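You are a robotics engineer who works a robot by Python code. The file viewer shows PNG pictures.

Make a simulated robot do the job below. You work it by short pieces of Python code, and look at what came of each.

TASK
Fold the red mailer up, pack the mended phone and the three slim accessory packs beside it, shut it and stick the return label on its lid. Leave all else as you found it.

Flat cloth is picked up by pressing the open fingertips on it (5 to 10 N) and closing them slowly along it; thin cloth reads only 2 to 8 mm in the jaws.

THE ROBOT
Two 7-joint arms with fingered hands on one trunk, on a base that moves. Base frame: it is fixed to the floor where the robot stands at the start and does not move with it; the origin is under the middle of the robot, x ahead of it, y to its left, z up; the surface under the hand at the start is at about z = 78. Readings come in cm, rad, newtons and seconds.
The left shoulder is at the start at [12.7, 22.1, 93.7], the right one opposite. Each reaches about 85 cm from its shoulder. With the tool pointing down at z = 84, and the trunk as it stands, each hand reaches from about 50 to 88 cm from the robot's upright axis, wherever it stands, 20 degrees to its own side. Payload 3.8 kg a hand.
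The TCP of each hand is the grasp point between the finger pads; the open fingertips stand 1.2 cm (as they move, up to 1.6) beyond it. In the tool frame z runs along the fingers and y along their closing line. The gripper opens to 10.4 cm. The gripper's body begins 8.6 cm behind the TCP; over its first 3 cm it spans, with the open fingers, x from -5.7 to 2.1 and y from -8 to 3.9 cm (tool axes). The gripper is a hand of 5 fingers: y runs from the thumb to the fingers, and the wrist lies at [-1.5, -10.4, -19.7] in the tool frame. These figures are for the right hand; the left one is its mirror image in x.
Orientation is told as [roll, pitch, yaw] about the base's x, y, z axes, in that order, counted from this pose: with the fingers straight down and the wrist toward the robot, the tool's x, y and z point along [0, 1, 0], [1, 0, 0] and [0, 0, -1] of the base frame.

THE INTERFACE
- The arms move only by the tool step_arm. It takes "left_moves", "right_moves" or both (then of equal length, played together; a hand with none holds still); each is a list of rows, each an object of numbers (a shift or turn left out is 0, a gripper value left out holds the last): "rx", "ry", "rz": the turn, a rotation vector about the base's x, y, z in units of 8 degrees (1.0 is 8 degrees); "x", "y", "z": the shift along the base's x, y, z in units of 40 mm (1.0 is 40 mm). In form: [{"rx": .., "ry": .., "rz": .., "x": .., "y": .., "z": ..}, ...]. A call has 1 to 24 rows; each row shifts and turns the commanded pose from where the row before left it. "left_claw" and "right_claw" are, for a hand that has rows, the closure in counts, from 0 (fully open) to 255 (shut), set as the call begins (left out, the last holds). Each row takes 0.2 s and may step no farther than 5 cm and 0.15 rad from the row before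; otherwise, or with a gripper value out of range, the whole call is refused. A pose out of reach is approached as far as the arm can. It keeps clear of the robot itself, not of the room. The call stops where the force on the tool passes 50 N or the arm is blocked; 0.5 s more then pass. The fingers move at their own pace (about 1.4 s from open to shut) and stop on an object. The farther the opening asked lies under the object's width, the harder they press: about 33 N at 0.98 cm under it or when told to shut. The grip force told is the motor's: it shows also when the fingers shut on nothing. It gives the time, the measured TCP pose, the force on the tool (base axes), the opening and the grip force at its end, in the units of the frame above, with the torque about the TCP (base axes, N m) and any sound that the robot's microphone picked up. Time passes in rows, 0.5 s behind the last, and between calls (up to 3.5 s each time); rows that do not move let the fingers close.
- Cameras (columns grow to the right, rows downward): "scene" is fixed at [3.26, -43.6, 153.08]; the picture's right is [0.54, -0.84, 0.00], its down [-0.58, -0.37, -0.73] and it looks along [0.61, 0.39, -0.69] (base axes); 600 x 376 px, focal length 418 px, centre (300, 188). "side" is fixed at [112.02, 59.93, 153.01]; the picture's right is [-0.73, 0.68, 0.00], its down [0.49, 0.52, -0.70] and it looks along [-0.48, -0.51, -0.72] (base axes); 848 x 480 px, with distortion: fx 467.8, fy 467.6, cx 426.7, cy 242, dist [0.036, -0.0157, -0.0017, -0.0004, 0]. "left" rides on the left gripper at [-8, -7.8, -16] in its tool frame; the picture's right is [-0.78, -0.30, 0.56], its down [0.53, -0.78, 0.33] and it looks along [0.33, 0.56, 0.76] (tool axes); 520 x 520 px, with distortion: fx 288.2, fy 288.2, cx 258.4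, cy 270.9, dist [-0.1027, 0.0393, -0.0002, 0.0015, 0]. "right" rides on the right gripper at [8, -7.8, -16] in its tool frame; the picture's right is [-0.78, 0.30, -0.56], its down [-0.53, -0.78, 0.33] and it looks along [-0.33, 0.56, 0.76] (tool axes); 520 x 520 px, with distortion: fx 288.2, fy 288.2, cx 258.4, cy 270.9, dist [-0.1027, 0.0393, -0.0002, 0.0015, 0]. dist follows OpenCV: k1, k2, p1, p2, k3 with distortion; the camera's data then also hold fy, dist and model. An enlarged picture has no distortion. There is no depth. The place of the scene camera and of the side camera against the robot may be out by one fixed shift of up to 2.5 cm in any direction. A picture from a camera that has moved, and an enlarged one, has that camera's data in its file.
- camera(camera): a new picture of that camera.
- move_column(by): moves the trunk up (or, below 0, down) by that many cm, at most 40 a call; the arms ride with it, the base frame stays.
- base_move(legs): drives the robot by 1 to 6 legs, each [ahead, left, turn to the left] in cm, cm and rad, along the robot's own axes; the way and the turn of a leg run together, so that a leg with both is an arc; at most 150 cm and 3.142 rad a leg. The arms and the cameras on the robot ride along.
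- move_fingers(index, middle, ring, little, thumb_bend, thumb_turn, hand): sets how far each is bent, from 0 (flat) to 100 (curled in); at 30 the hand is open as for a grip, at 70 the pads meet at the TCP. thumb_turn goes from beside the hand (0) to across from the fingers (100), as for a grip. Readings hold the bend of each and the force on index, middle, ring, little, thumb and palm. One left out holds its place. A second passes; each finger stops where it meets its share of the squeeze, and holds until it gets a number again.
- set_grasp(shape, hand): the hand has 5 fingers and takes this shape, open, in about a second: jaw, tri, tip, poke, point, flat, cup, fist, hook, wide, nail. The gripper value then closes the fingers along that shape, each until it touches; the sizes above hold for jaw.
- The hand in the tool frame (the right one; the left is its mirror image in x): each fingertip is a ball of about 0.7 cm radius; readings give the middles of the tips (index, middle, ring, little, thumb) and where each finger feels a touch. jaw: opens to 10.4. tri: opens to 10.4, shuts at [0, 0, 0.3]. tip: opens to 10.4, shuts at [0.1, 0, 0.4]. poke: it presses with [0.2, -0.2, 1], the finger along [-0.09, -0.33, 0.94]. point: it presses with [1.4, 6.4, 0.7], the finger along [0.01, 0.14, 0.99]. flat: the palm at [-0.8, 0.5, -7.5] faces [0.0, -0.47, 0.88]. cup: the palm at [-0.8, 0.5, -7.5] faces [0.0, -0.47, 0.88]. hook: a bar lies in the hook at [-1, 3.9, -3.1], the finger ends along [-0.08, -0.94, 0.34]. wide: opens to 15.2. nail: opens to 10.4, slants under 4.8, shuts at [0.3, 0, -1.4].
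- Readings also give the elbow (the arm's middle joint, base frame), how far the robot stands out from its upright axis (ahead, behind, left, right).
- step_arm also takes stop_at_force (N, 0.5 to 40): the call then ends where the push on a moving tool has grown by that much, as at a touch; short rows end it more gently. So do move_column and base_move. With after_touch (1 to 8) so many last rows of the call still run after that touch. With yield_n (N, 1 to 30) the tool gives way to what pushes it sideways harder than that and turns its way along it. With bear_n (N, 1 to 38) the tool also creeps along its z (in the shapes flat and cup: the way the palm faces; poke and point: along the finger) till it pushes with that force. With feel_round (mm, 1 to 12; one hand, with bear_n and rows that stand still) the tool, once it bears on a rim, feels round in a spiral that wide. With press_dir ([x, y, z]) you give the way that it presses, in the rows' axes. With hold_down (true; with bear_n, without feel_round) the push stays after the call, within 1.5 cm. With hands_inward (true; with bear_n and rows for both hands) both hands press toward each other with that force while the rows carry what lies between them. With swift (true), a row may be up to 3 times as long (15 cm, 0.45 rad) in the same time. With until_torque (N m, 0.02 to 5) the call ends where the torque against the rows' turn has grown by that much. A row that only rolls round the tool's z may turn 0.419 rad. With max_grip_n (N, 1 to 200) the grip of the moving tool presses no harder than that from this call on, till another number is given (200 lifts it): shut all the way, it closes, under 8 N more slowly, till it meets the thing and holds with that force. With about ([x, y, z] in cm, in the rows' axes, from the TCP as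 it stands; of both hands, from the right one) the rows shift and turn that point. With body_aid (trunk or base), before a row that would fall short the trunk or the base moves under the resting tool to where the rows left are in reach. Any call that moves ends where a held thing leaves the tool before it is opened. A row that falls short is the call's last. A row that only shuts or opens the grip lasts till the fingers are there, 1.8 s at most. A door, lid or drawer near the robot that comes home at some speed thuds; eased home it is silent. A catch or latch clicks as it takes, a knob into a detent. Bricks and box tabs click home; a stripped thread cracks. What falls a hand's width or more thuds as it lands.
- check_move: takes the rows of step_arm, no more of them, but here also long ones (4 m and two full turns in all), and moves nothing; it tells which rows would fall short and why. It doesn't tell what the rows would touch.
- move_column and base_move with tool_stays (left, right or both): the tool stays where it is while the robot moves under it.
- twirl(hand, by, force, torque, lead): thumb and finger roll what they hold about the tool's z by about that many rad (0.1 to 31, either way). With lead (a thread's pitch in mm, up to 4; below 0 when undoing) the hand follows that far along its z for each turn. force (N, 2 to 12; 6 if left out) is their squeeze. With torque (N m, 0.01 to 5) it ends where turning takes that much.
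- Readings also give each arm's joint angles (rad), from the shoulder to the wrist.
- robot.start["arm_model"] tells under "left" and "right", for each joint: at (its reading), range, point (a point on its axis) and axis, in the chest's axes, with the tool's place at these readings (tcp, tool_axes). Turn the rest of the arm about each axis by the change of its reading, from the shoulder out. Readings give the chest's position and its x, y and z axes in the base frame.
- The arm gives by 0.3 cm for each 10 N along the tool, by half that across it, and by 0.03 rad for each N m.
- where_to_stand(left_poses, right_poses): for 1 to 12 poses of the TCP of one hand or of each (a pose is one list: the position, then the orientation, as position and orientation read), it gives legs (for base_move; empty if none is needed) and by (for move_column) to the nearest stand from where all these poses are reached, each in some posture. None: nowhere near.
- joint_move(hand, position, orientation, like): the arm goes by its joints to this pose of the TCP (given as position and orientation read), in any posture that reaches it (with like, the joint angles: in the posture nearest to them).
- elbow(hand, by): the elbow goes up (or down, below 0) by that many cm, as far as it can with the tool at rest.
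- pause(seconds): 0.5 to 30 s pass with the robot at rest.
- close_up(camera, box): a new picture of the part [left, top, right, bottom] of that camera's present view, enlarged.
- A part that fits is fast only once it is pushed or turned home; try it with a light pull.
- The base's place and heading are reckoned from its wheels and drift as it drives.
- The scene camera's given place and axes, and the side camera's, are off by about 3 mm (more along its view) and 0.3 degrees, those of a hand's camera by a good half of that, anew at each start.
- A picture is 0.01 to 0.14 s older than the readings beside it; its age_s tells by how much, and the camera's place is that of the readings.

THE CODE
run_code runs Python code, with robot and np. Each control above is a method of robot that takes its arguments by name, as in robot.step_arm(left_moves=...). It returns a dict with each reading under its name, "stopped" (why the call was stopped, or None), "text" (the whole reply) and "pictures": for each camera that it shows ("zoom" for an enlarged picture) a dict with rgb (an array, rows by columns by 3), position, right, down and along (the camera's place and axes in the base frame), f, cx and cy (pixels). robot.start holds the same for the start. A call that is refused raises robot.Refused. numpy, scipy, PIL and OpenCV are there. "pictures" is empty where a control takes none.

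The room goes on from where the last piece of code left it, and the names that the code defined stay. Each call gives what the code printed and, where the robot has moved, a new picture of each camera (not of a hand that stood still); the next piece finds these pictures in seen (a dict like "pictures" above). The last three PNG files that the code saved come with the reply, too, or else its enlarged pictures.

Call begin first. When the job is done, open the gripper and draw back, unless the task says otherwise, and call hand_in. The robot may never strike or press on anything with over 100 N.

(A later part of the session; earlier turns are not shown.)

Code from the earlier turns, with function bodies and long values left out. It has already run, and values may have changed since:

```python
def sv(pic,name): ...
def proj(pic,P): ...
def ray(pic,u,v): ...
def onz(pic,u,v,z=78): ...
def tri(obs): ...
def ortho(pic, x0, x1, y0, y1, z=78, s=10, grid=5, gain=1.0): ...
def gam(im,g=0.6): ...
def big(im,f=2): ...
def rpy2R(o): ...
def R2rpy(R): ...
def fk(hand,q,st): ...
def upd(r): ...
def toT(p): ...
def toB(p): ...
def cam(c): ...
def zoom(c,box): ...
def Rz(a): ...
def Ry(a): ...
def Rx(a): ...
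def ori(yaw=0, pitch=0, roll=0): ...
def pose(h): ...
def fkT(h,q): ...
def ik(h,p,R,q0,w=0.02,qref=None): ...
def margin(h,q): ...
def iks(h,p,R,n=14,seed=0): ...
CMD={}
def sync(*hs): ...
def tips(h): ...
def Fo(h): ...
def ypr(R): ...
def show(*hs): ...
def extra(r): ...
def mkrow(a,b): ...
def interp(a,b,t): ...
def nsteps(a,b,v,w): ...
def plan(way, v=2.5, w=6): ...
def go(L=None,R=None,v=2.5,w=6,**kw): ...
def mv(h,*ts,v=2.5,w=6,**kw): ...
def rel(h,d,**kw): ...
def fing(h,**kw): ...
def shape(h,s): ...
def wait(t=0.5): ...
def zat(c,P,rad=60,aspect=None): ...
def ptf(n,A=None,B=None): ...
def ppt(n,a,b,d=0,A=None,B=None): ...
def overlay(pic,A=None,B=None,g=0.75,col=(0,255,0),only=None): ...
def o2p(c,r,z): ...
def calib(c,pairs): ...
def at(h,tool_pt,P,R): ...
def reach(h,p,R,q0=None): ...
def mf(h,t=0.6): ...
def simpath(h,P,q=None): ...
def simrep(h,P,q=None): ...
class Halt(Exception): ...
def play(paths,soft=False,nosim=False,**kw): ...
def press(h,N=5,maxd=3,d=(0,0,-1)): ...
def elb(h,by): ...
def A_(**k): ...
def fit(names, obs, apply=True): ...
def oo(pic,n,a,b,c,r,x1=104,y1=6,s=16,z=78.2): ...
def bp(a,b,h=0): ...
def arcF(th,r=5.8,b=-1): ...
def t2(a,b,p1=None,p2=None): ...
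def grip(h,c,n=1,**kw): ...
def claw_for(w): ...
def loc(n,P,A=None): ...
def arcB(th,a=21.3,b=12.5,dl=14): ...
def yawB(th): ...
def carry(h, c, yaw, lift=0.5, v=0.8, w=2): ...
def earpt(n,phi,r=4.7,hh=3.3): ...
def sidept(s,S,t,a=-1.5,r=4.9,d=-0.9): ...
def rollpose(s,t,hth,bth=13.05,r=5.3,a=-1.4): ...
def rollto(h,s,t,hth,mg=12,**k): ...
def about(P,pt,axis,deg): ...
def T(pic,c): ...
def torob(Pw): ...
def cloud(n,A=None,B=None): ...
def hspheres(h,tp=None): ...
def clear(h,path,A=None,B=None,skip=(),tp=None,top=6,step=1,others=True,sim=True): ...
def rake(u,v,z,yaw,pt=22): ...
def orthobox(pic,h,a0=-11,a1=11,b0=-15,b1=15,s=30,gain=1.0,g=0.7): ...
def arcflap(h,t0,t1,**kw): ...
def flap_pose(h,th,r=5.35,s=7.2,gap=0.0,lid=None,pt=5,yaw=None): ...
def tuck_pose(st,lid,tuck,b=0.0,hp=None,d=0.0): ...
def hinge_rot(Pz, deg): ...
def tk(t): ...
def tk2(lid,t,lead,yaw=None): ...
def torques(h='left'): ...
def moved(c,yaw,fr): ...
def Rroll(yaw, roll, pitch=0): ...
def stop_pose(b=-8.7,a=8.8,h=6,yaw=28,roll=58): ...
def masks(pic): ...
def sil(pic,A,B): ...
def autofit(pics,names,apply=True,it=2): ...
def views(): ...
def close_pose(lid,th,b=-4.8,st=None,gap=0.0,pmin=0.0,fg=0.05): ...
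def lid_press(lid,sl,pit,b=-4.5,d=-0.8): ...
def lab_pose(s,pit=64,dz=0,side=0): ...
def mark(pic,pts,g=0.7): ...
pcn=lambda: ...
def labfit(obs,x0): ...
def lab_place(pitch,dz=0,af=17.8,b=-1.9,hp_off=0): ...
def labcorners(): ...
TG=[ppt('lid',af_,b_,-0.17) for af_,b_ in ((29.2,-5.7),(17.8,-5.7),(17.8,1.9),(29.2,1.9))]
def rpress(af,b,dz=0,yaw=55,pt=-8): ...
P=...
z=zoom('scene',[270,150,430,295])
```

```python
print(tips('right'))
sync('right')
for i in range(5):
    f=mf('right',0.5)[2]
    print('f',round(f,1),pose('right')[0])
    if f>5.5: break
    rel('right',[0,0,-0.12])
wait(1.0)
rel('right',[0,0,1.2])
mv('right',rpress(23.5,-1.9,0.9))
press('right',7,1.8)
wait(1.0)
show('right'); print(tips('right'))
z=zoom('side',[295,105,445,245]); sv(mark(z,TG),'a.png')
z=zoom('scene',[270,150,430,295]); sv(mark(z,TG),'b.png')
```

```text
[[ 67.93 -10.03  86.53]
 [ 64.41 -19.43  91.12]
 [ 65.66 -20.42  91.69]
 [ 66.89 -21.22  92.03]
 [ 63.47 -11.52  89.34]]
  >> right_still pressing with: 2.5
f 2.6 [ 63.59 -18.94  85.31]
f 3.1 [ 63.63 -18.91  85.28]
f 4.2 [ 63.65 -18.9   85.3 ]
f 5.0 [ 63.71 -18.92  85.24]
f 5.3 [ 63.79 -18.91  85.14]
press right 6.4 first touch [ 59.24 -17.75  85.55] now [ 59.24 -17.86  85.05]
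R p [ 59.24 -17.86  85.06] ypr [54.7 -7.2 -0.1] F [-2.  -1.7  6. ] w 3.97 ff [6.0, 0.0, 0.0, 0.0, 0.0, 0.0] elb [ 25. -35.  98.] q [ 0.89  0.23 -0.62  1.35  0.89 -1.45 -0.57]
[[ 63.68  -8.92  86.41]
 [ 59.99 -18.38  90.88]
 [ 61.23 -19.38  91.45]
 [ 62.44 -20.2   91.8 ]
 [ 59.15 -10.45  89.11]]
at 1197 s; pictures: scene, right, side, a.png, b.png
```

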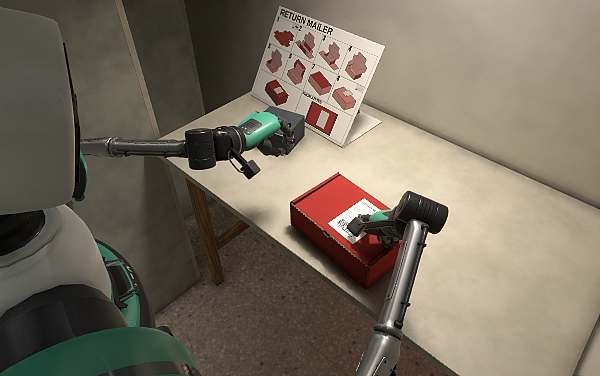

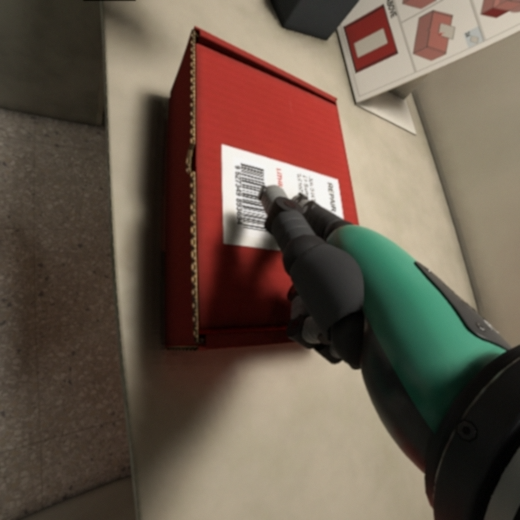

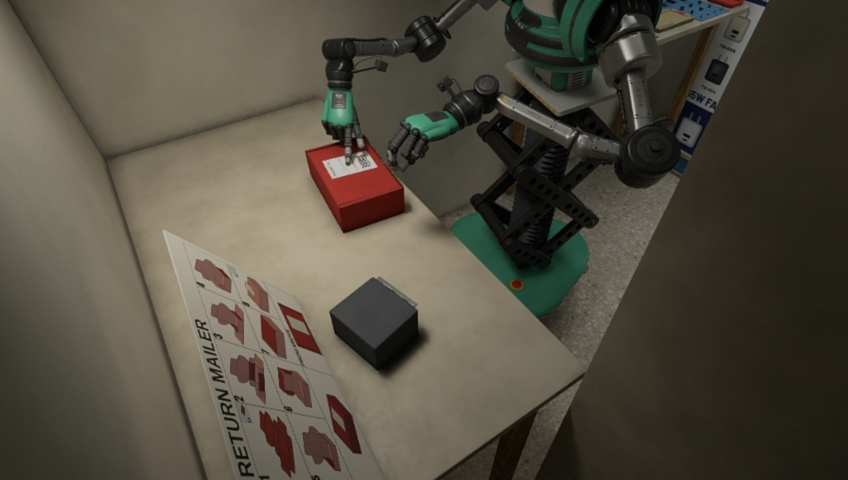

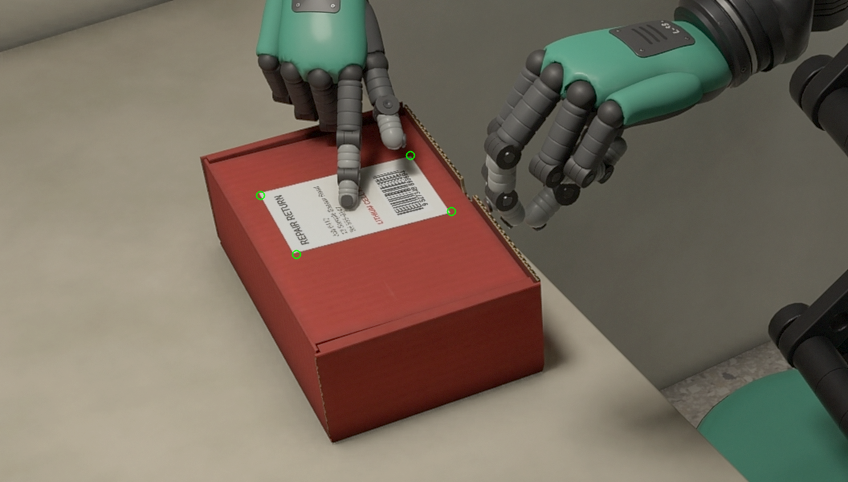

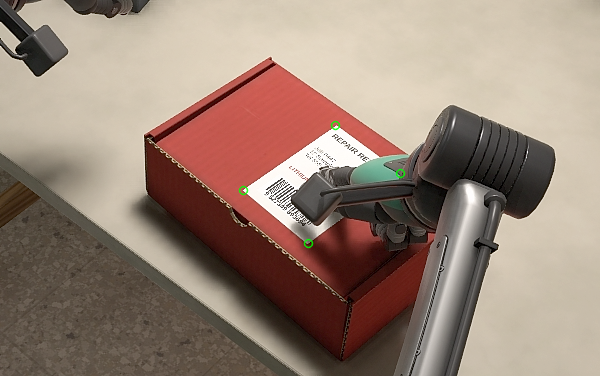

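```python
pts=[(23.5,-4.5),(19,-4.5),(19,-1.9),(19,0.7),(23.5,0.7),(28,0.7),(28,-1.9),(28,-4.5)]
for af,b in pts:
    rel('right',[0,0,1.3])
    mv('right',rpress(af,b,0.7))
    press('right',6,1.8)
    wait(0.6)
    print(af,b,tips('right')[0],mf('right',0.5))
rel('right',[0,0,3])
show('right')
z=zoom('side',[295,105,445,245]); sv(mark(z,TG),'a.png')
z=zoom('scene',[270,150,430,295]); sv(mark(z,TG),'b.png')
```

```text
press right 5.4 first touch [ 58.8  -20.41  85.46] now [ 58.9  -20.51  84.84]
23.5 -4.5 [ 63.33 -11.56  86.24] [-0.92 -1.71  5.59]
press right 5.1 first touch [ 63.4  -20.83  85.56] now [ 63.44 -20.83  85.22]
19 -4.5 [ 67.83 -11.84  86.64] [-1.2  -1.76  5.26]
press right 5.1 first touch [ 63.62 -18.3   85.6 ] now [ 63.67 -18.26  85.12]
19 -1.9 [68.15 -9.32 86.51] [-1.07 -1.42  5.49]
press right 5.5 first touch [ 63.89 -15.53  85.7 ] now [ 63.75 -15.58  85.15]
19 0.7 [68.04 -6.47 86.48] [-1.31 -1.13  5.5 ]
press right 5.4 first touch [ 59.36 -15.22  85.33] now [ 59.38 -15.35  84.96]
23.5 0.7 [63.59 -6.27 86.36] [-1.67 -1.79  5.23]
press right 5.2 first touch [ 54.93 -14.72  85.3 ] now [ 54.78 -14.8   84.82]
28 0.7 [59.25 -5.83 86.28] [-1.15 -1.32  5.41]
press right 4.9 first touch [ 54.75 -17.54  85.18] now [ 54.7  -17.52  84.79]
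28 -1.9 [59.06 -8.6  86.2 ] [-0.72 -1.83  5.07]
press right 5.2 first touch [ 54.33 -19.89  85.17] now [ 54.17 -19.87  84.81]
28 -4.5 [ 58.63 -10.9   86.15] [-0.83 -2.07  5.03]
R p [ 54.23 -19.59  87.5 ] ypr [54.7 -8.1 -0.3] F [-0.3 -0.4  0.3] w 3.91 ff [0.0, 0.1, 0.0, 0.1, 0.1, 0.0] elb [ 22. -39.  98.] q [ 0.82  0.39 -0.62  1.63  0.96 -1.52 -0.46]
at 1268 s; pictures: scene, right, side, a.png, b.png
```

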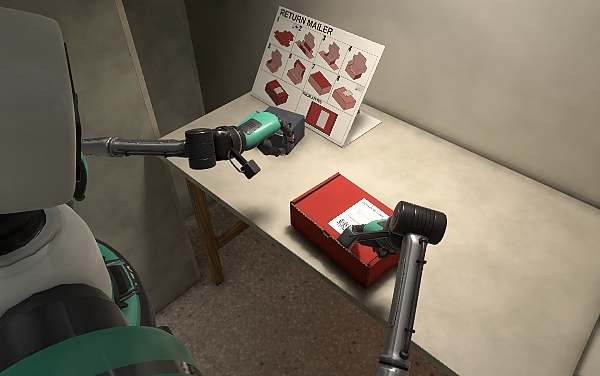

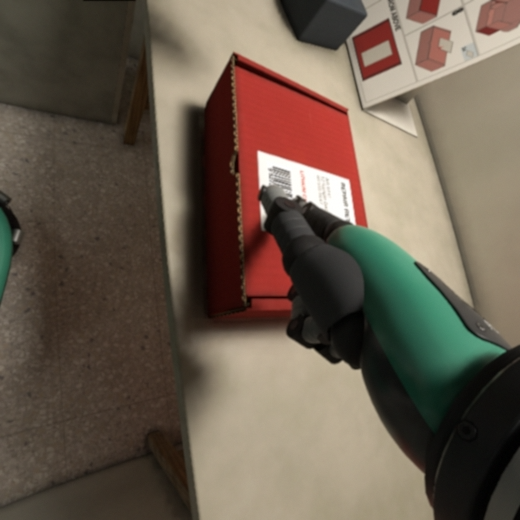

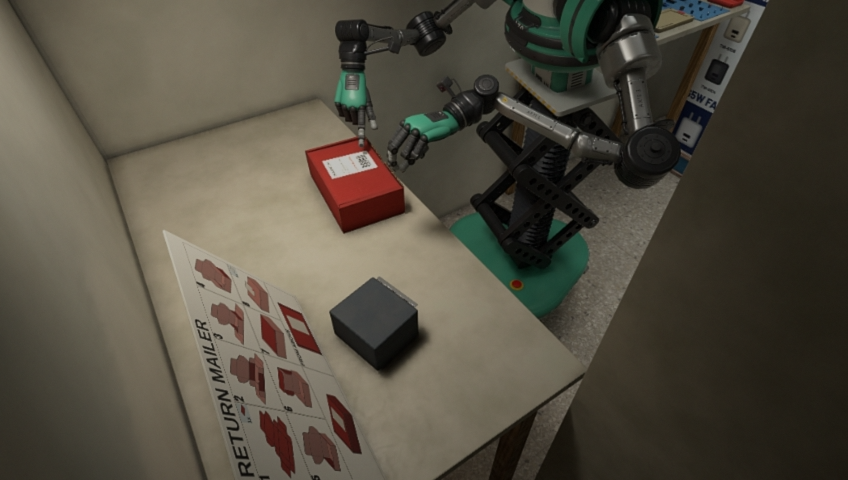

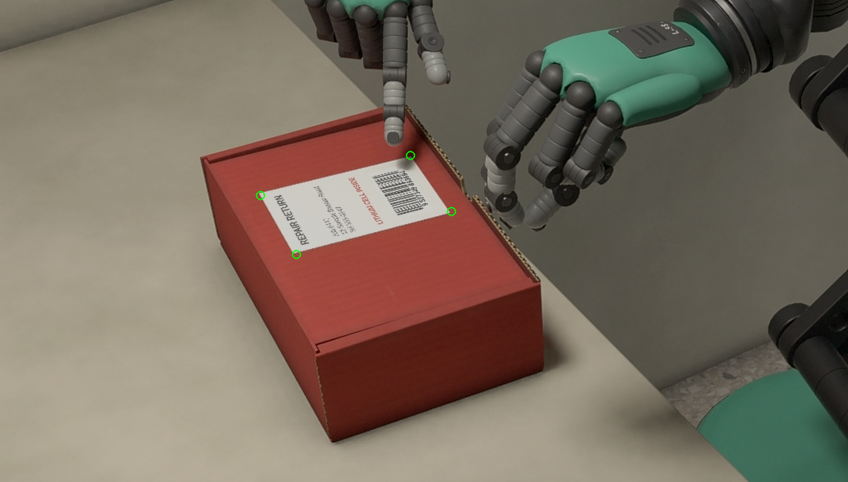

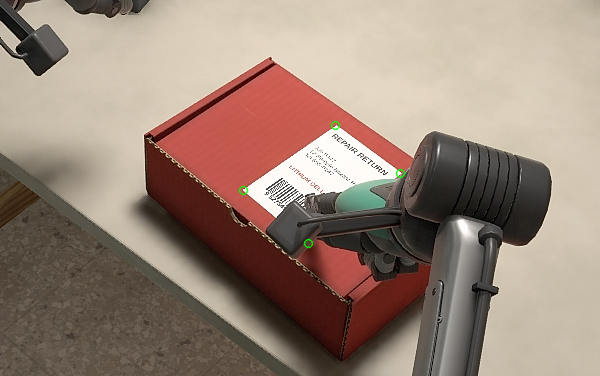

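```python
z0=zoom('side',[320,135,395,195]); sv(z0['rgb'],'a.png')
mv('right',rpress(27.5,0.6,0.7))
press('right',2.5,1.8)
for i in range(5):
    rel('right',[0.2,0,0])
    print(tips('right')[0],mf('right',0.5))
rel('right',[0,0,3])
z1=zoom('side',[320,135,395,195]); sv(z1['rgb'],'b.png')
z=zoom('scene',[270,150,430,295]); sv(mark(z,TG),'c.png')
```

```text
press right 1.9 first touch [ 55.38 -14.78  85.27] now [ 55.39 -14.78  85.22]
[59.97 -5.83 86.37] [-1.   -0.21  1.56]
[60.18 -5.79 86.32] [-1.01 -0.6   2.43]
[60.08 -6.04 86.44] [-1.4  -0.3   2.27]
[60.24 -5.8  86.39] [-1.44 -0.37  2.69]
[60.56 -5.92 86.48] [-0.99 -0.15  2.03]
at 1279 s; pictures: scene, right, side, a.png, b.png, c.png
```

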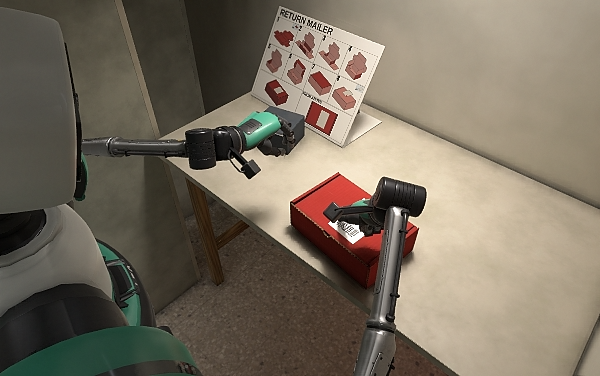

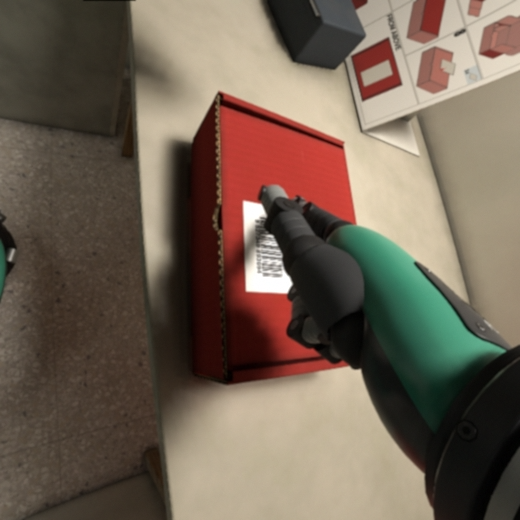

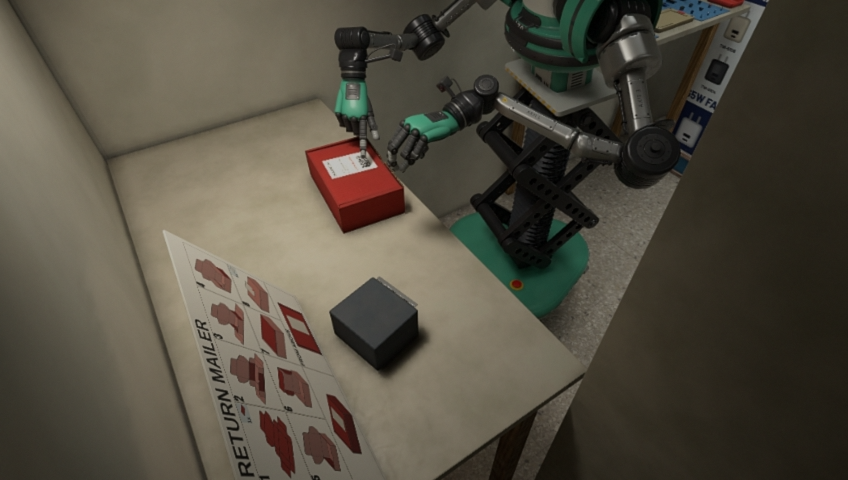

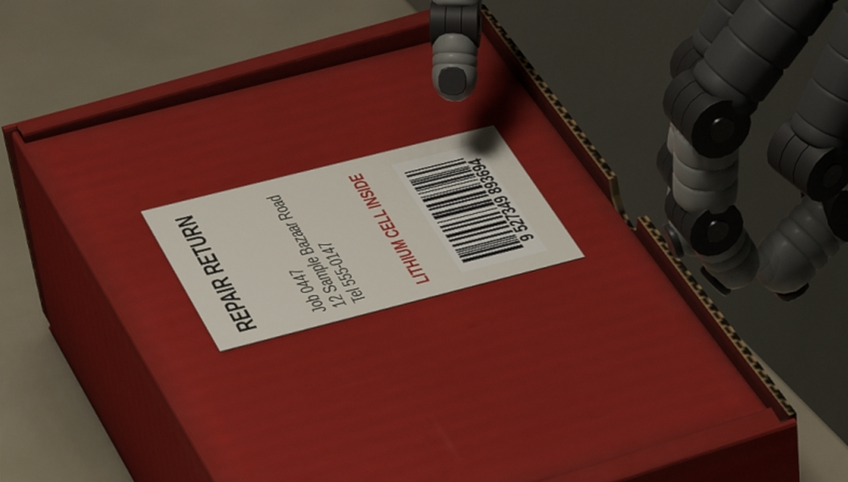

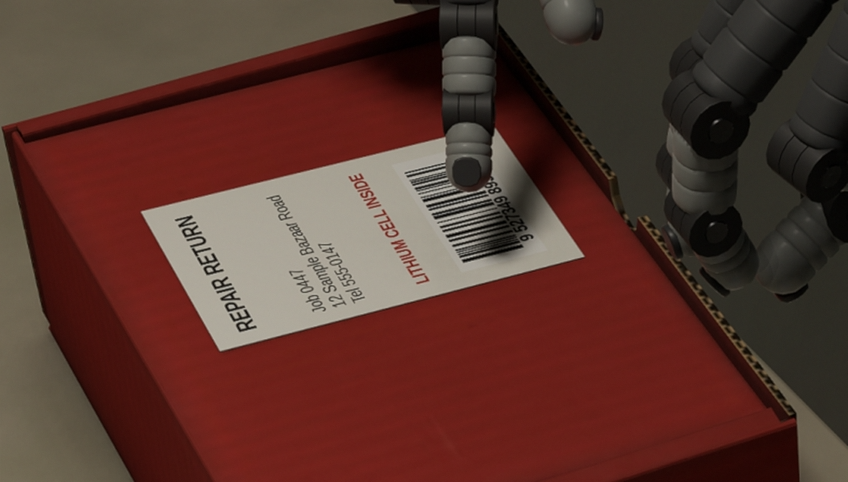

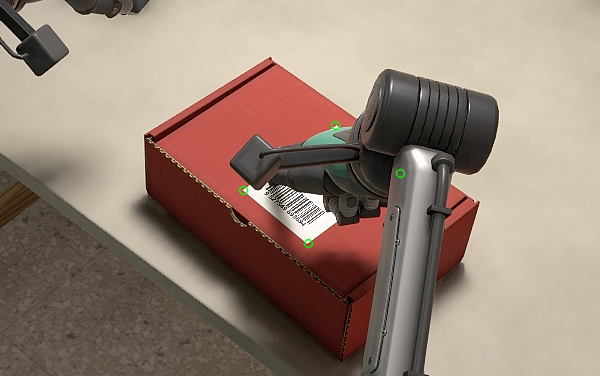

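```python
mv('right',rpress(23.0,-1.9,0.7))
press('right',10,1.8)
wait(1.5)
show('right'); print(tips('right')[0])
rel('right',[0,0,2],v=0.5)
P=plan([{'right':(CMD['right'][0]+np.array([0,0,6.]),None)},{'right':(np.array([60,-27,100.]),ori(35,10))}],2.0,5)
simrep('right',P['right'])
```

```text
press right 8.6 first touch [ 59.69 -18.01  85.56] now [ 59.73 -18.03  84.82]
R p [ 59.67 -17.97  84.91] ypr [54.6 -6.9 -0.2] F [-1.7 -3.3  8.8] w 3.98 ff [8.7, 0.0, 0.1, 0.1, 0.0, 0.0] elb [ 26. -35.  99.] q [ 0.92  0.26 -0.67  1.32  0.93 -1.41 -0.56]
[64.13 -8.95 86.32]
sim right err 0.0 elb v -41.2 -35.3 z 99.8 end [ 22. -41. 100.] wr zmin 109.4 marg [1.92 0.65 1.91 0.86 1.83 0.43 2.42] q [ 0.88  0.46 -0.34  1.66  1.03 -1.43 -0.34]
at 1289 s; pictures: scene, right, side
```

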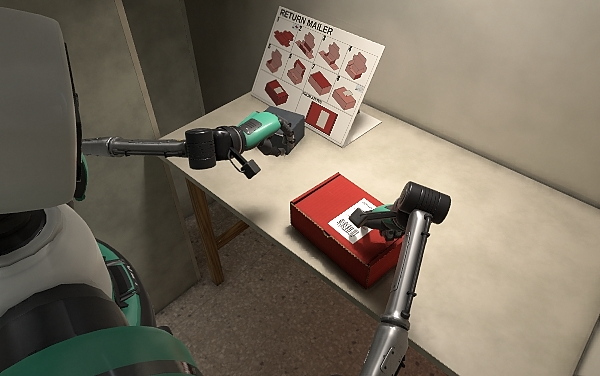

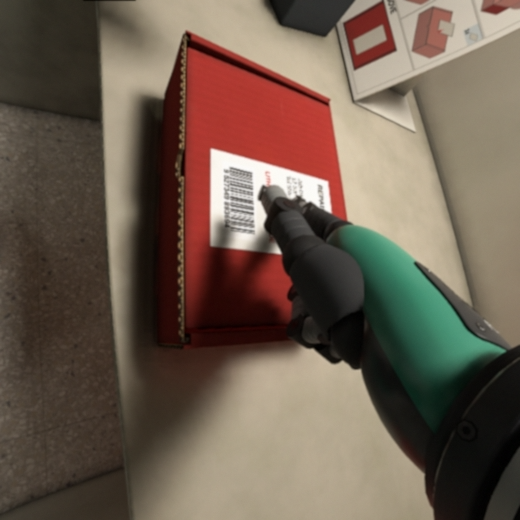

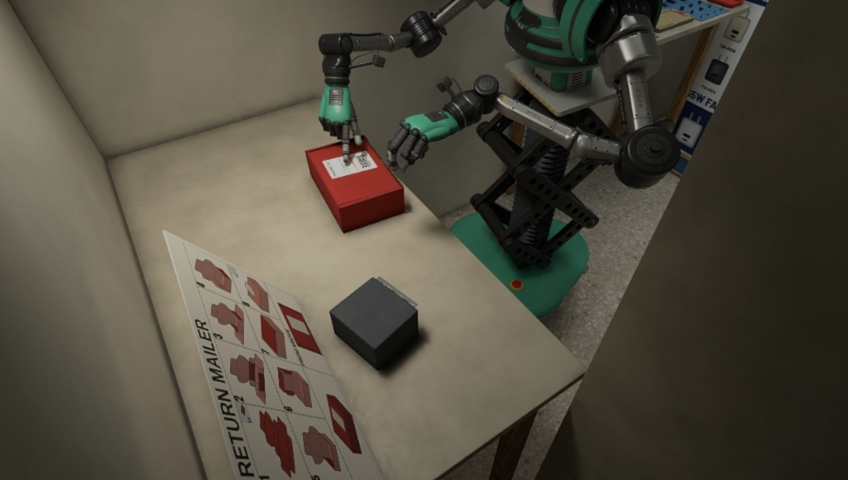

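```python
P=plan([{'right':(CMD['right'][0]+np.array([0,0,6.]),None)},{'right':(np.array([60,-28,103.]),ori(30,15))}],2.0,5)
simrep('right',P['right']); play(P)
P=plan([{'left':(np.array([62,12,103.]),ori(0,30))}],2.0,5)
simrep('left',P['left']); play(P)
shape('left','jaw'); shape('right','jaw')
grip('left',0,3); grip('right',0,3)
wait(5)
show('left','right')
z=zoom('side',[295,115,425,245]); sv(mark(z,TG),'a.png')
z=zoom('scene',[270,160,430,295]); sv(mark(z,TG),'b.png')
st=robot.start['pictures']
sv(np.hstack([st['scene']['rgb'],cam('scene')['rgb']]),'c.png')
```

```text
sim right err 0.0 elb v -41.7 -35.3 z 99.5 end [ 22. -42. 100.] wr zmin 109.4 marg [1.92 0.65 1.91 0.77 1.85 0.43 2.42] q [ 0.85  0.48 -0.28  1.74  1.   -1.39 -0.26]
sim left err 0.0 elb v 39.8 40.1 z 101.9 end [ 27.  40. 103.] wr zmin 108.9 marg [1.56 1.41 2.07 0.17 2.67 0.63 1.8 ] q [ 0.55  1.01 -0.43  2.34  0.19 -1.38  1.08]
L p [ 62.08  12.11 102.9 ] ypr [ 0.1 30.1  0.3] F [-0.1 -1.1 -0.3] w 9.83 ff [0.1, 0.0, 0.0, 0.0, 0.0, 0.1] elb [ 27.  40. 104.] q [ 0.55  1.03 -0.43  2.33  0.22 -1.35  1.04]
R p [ 59.8  -27.8  102.86] ypr [30.  15.   0.1] F [ 0.7 -0.8 -0.2] w 9.87 ff [0.0, 0.0, 0.0, 0.0, 0.0, 0.0] elb [ 22. -41.  99.] q [ 0.84  0.47 -0.29  1.77  0.96 -1.4  -0.19]
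at 1301 s; pictures: scene, right, left, side, a.png, b.png, c.png
```

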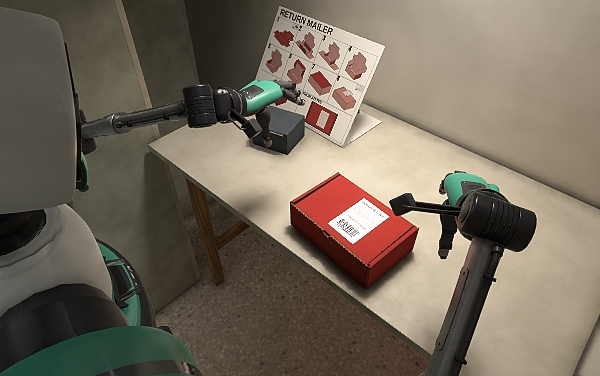

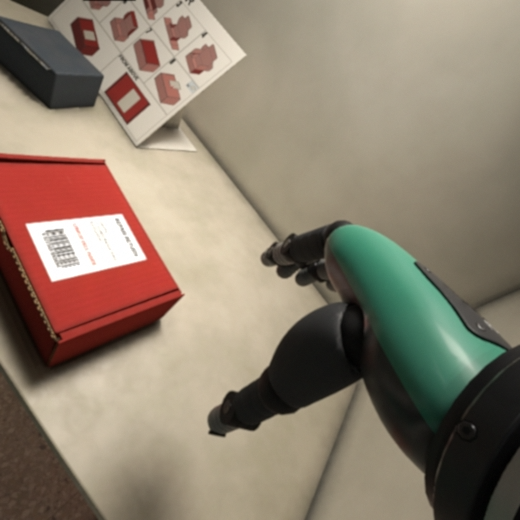

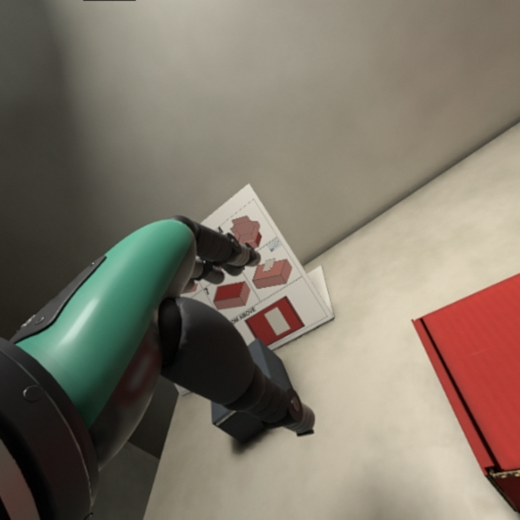

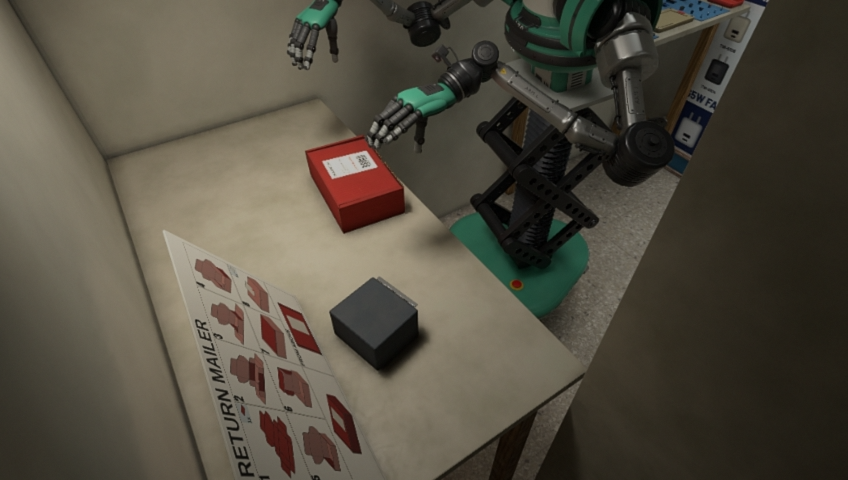

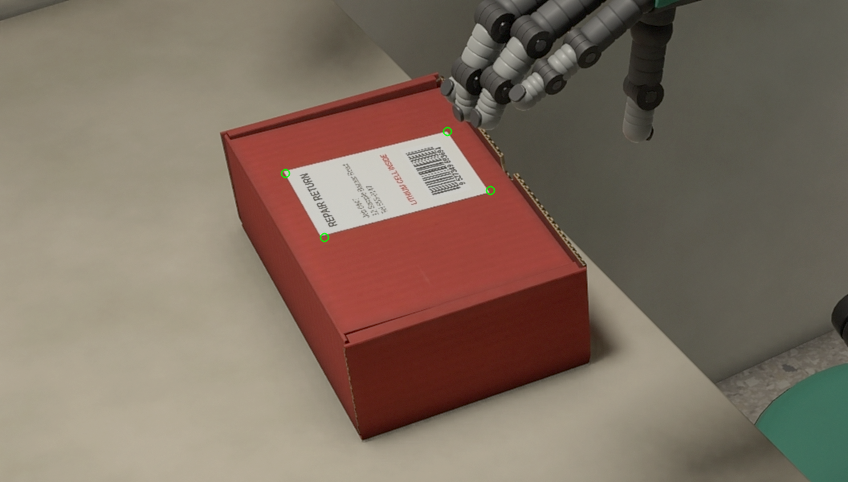

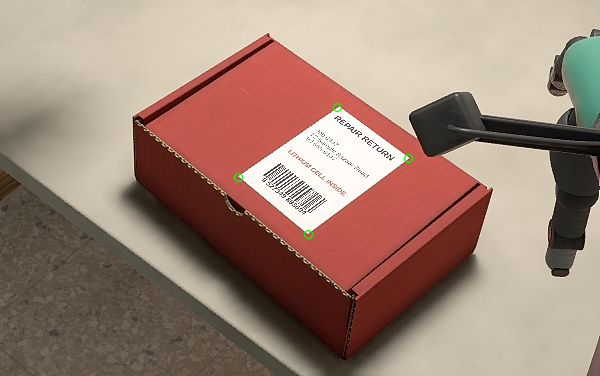

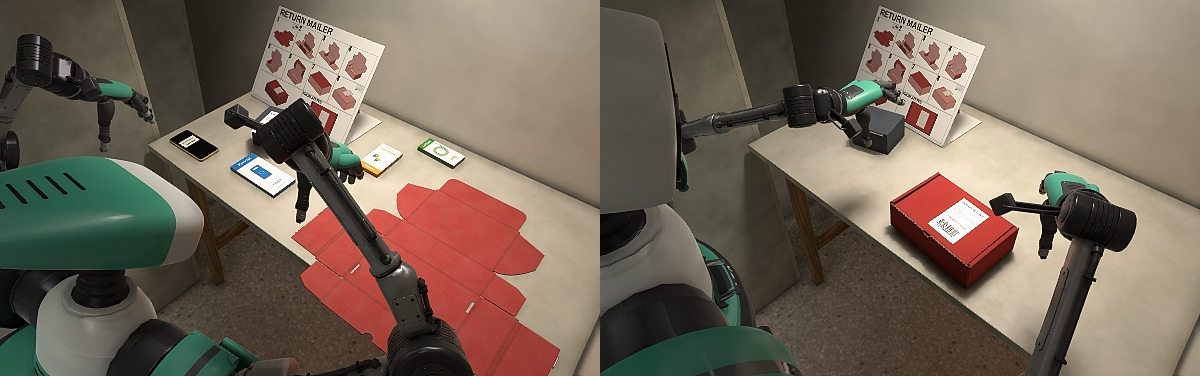

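```python
wait(10)
s0=robot.start['pictures']['side']['rgb']; s1=cam('side')['rgb']
sv(np.vstack([s0,s1]),'a.png')
z=zoom('scene',[295,75,375,150]); sv(z['rgb'],'b.png')
z=zoom('right',[0,140,200,380]); sv(z['rgb'],'c.png')
```

```text
at 1311 s; pictures: scene, side, a.png, b.png, c.png
```

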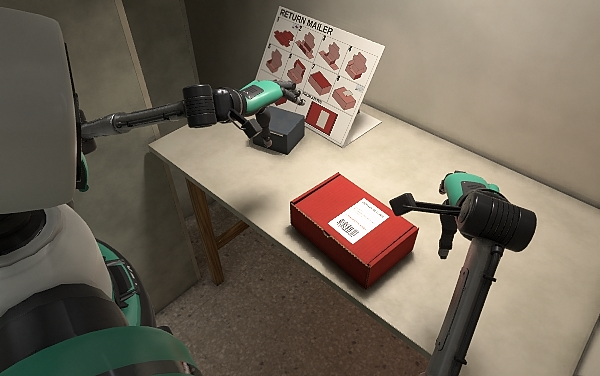

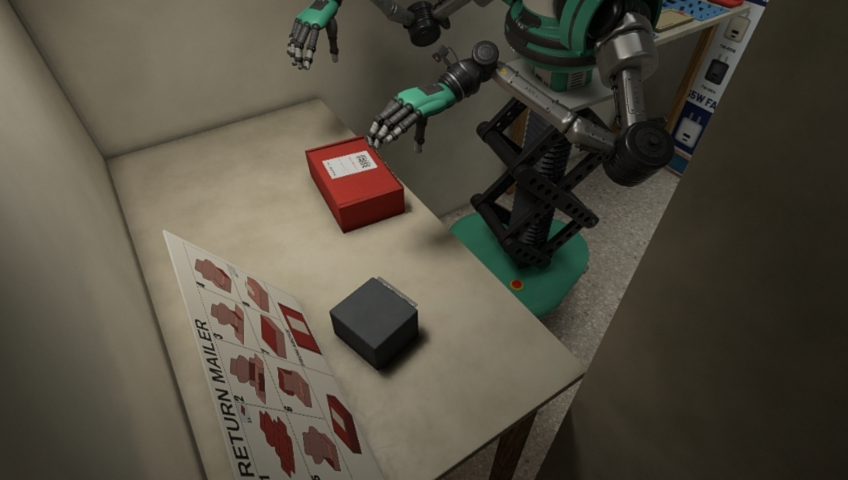

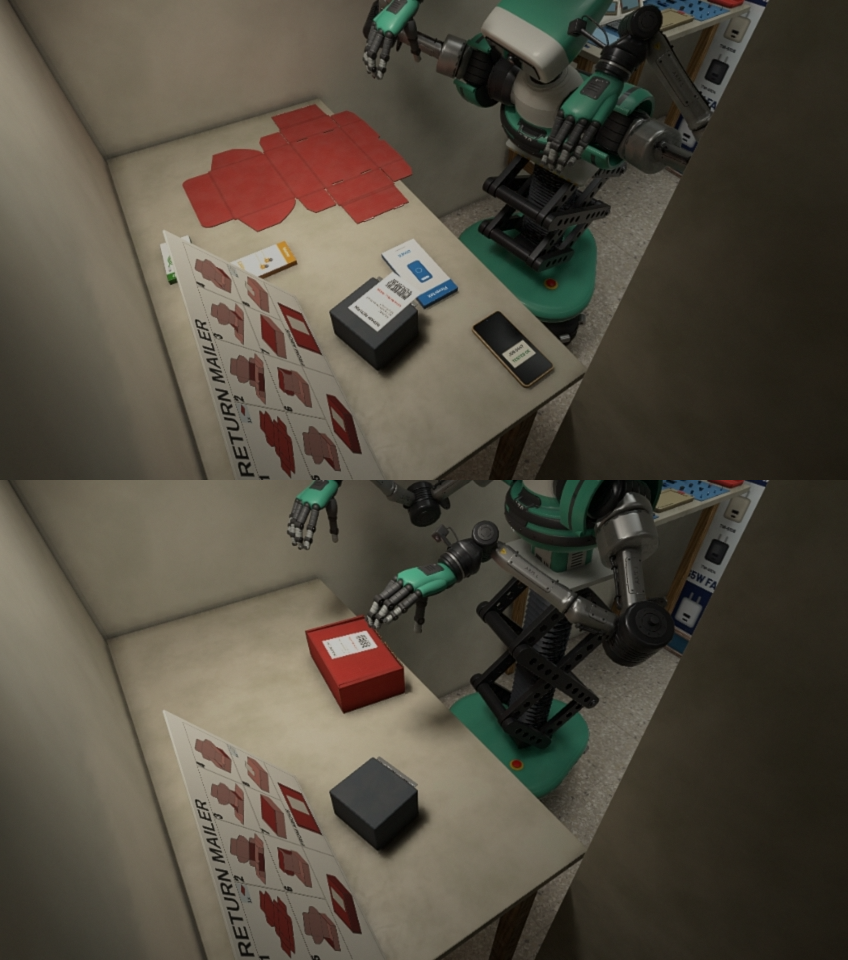

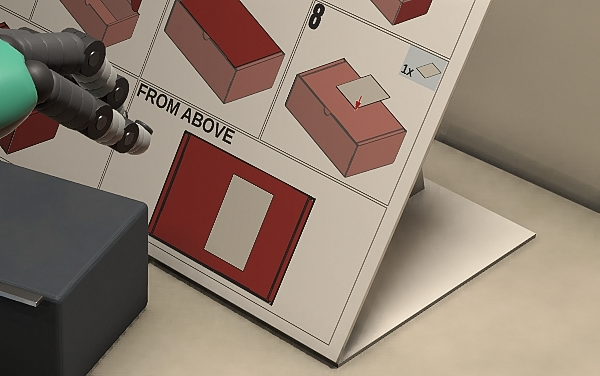

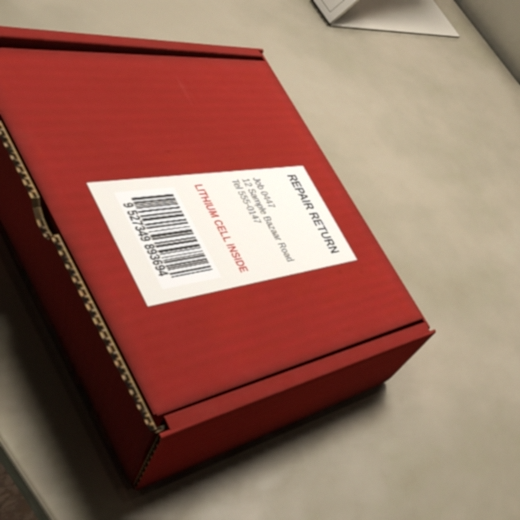

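Request:
hand_in()

```text
Handed in.
```

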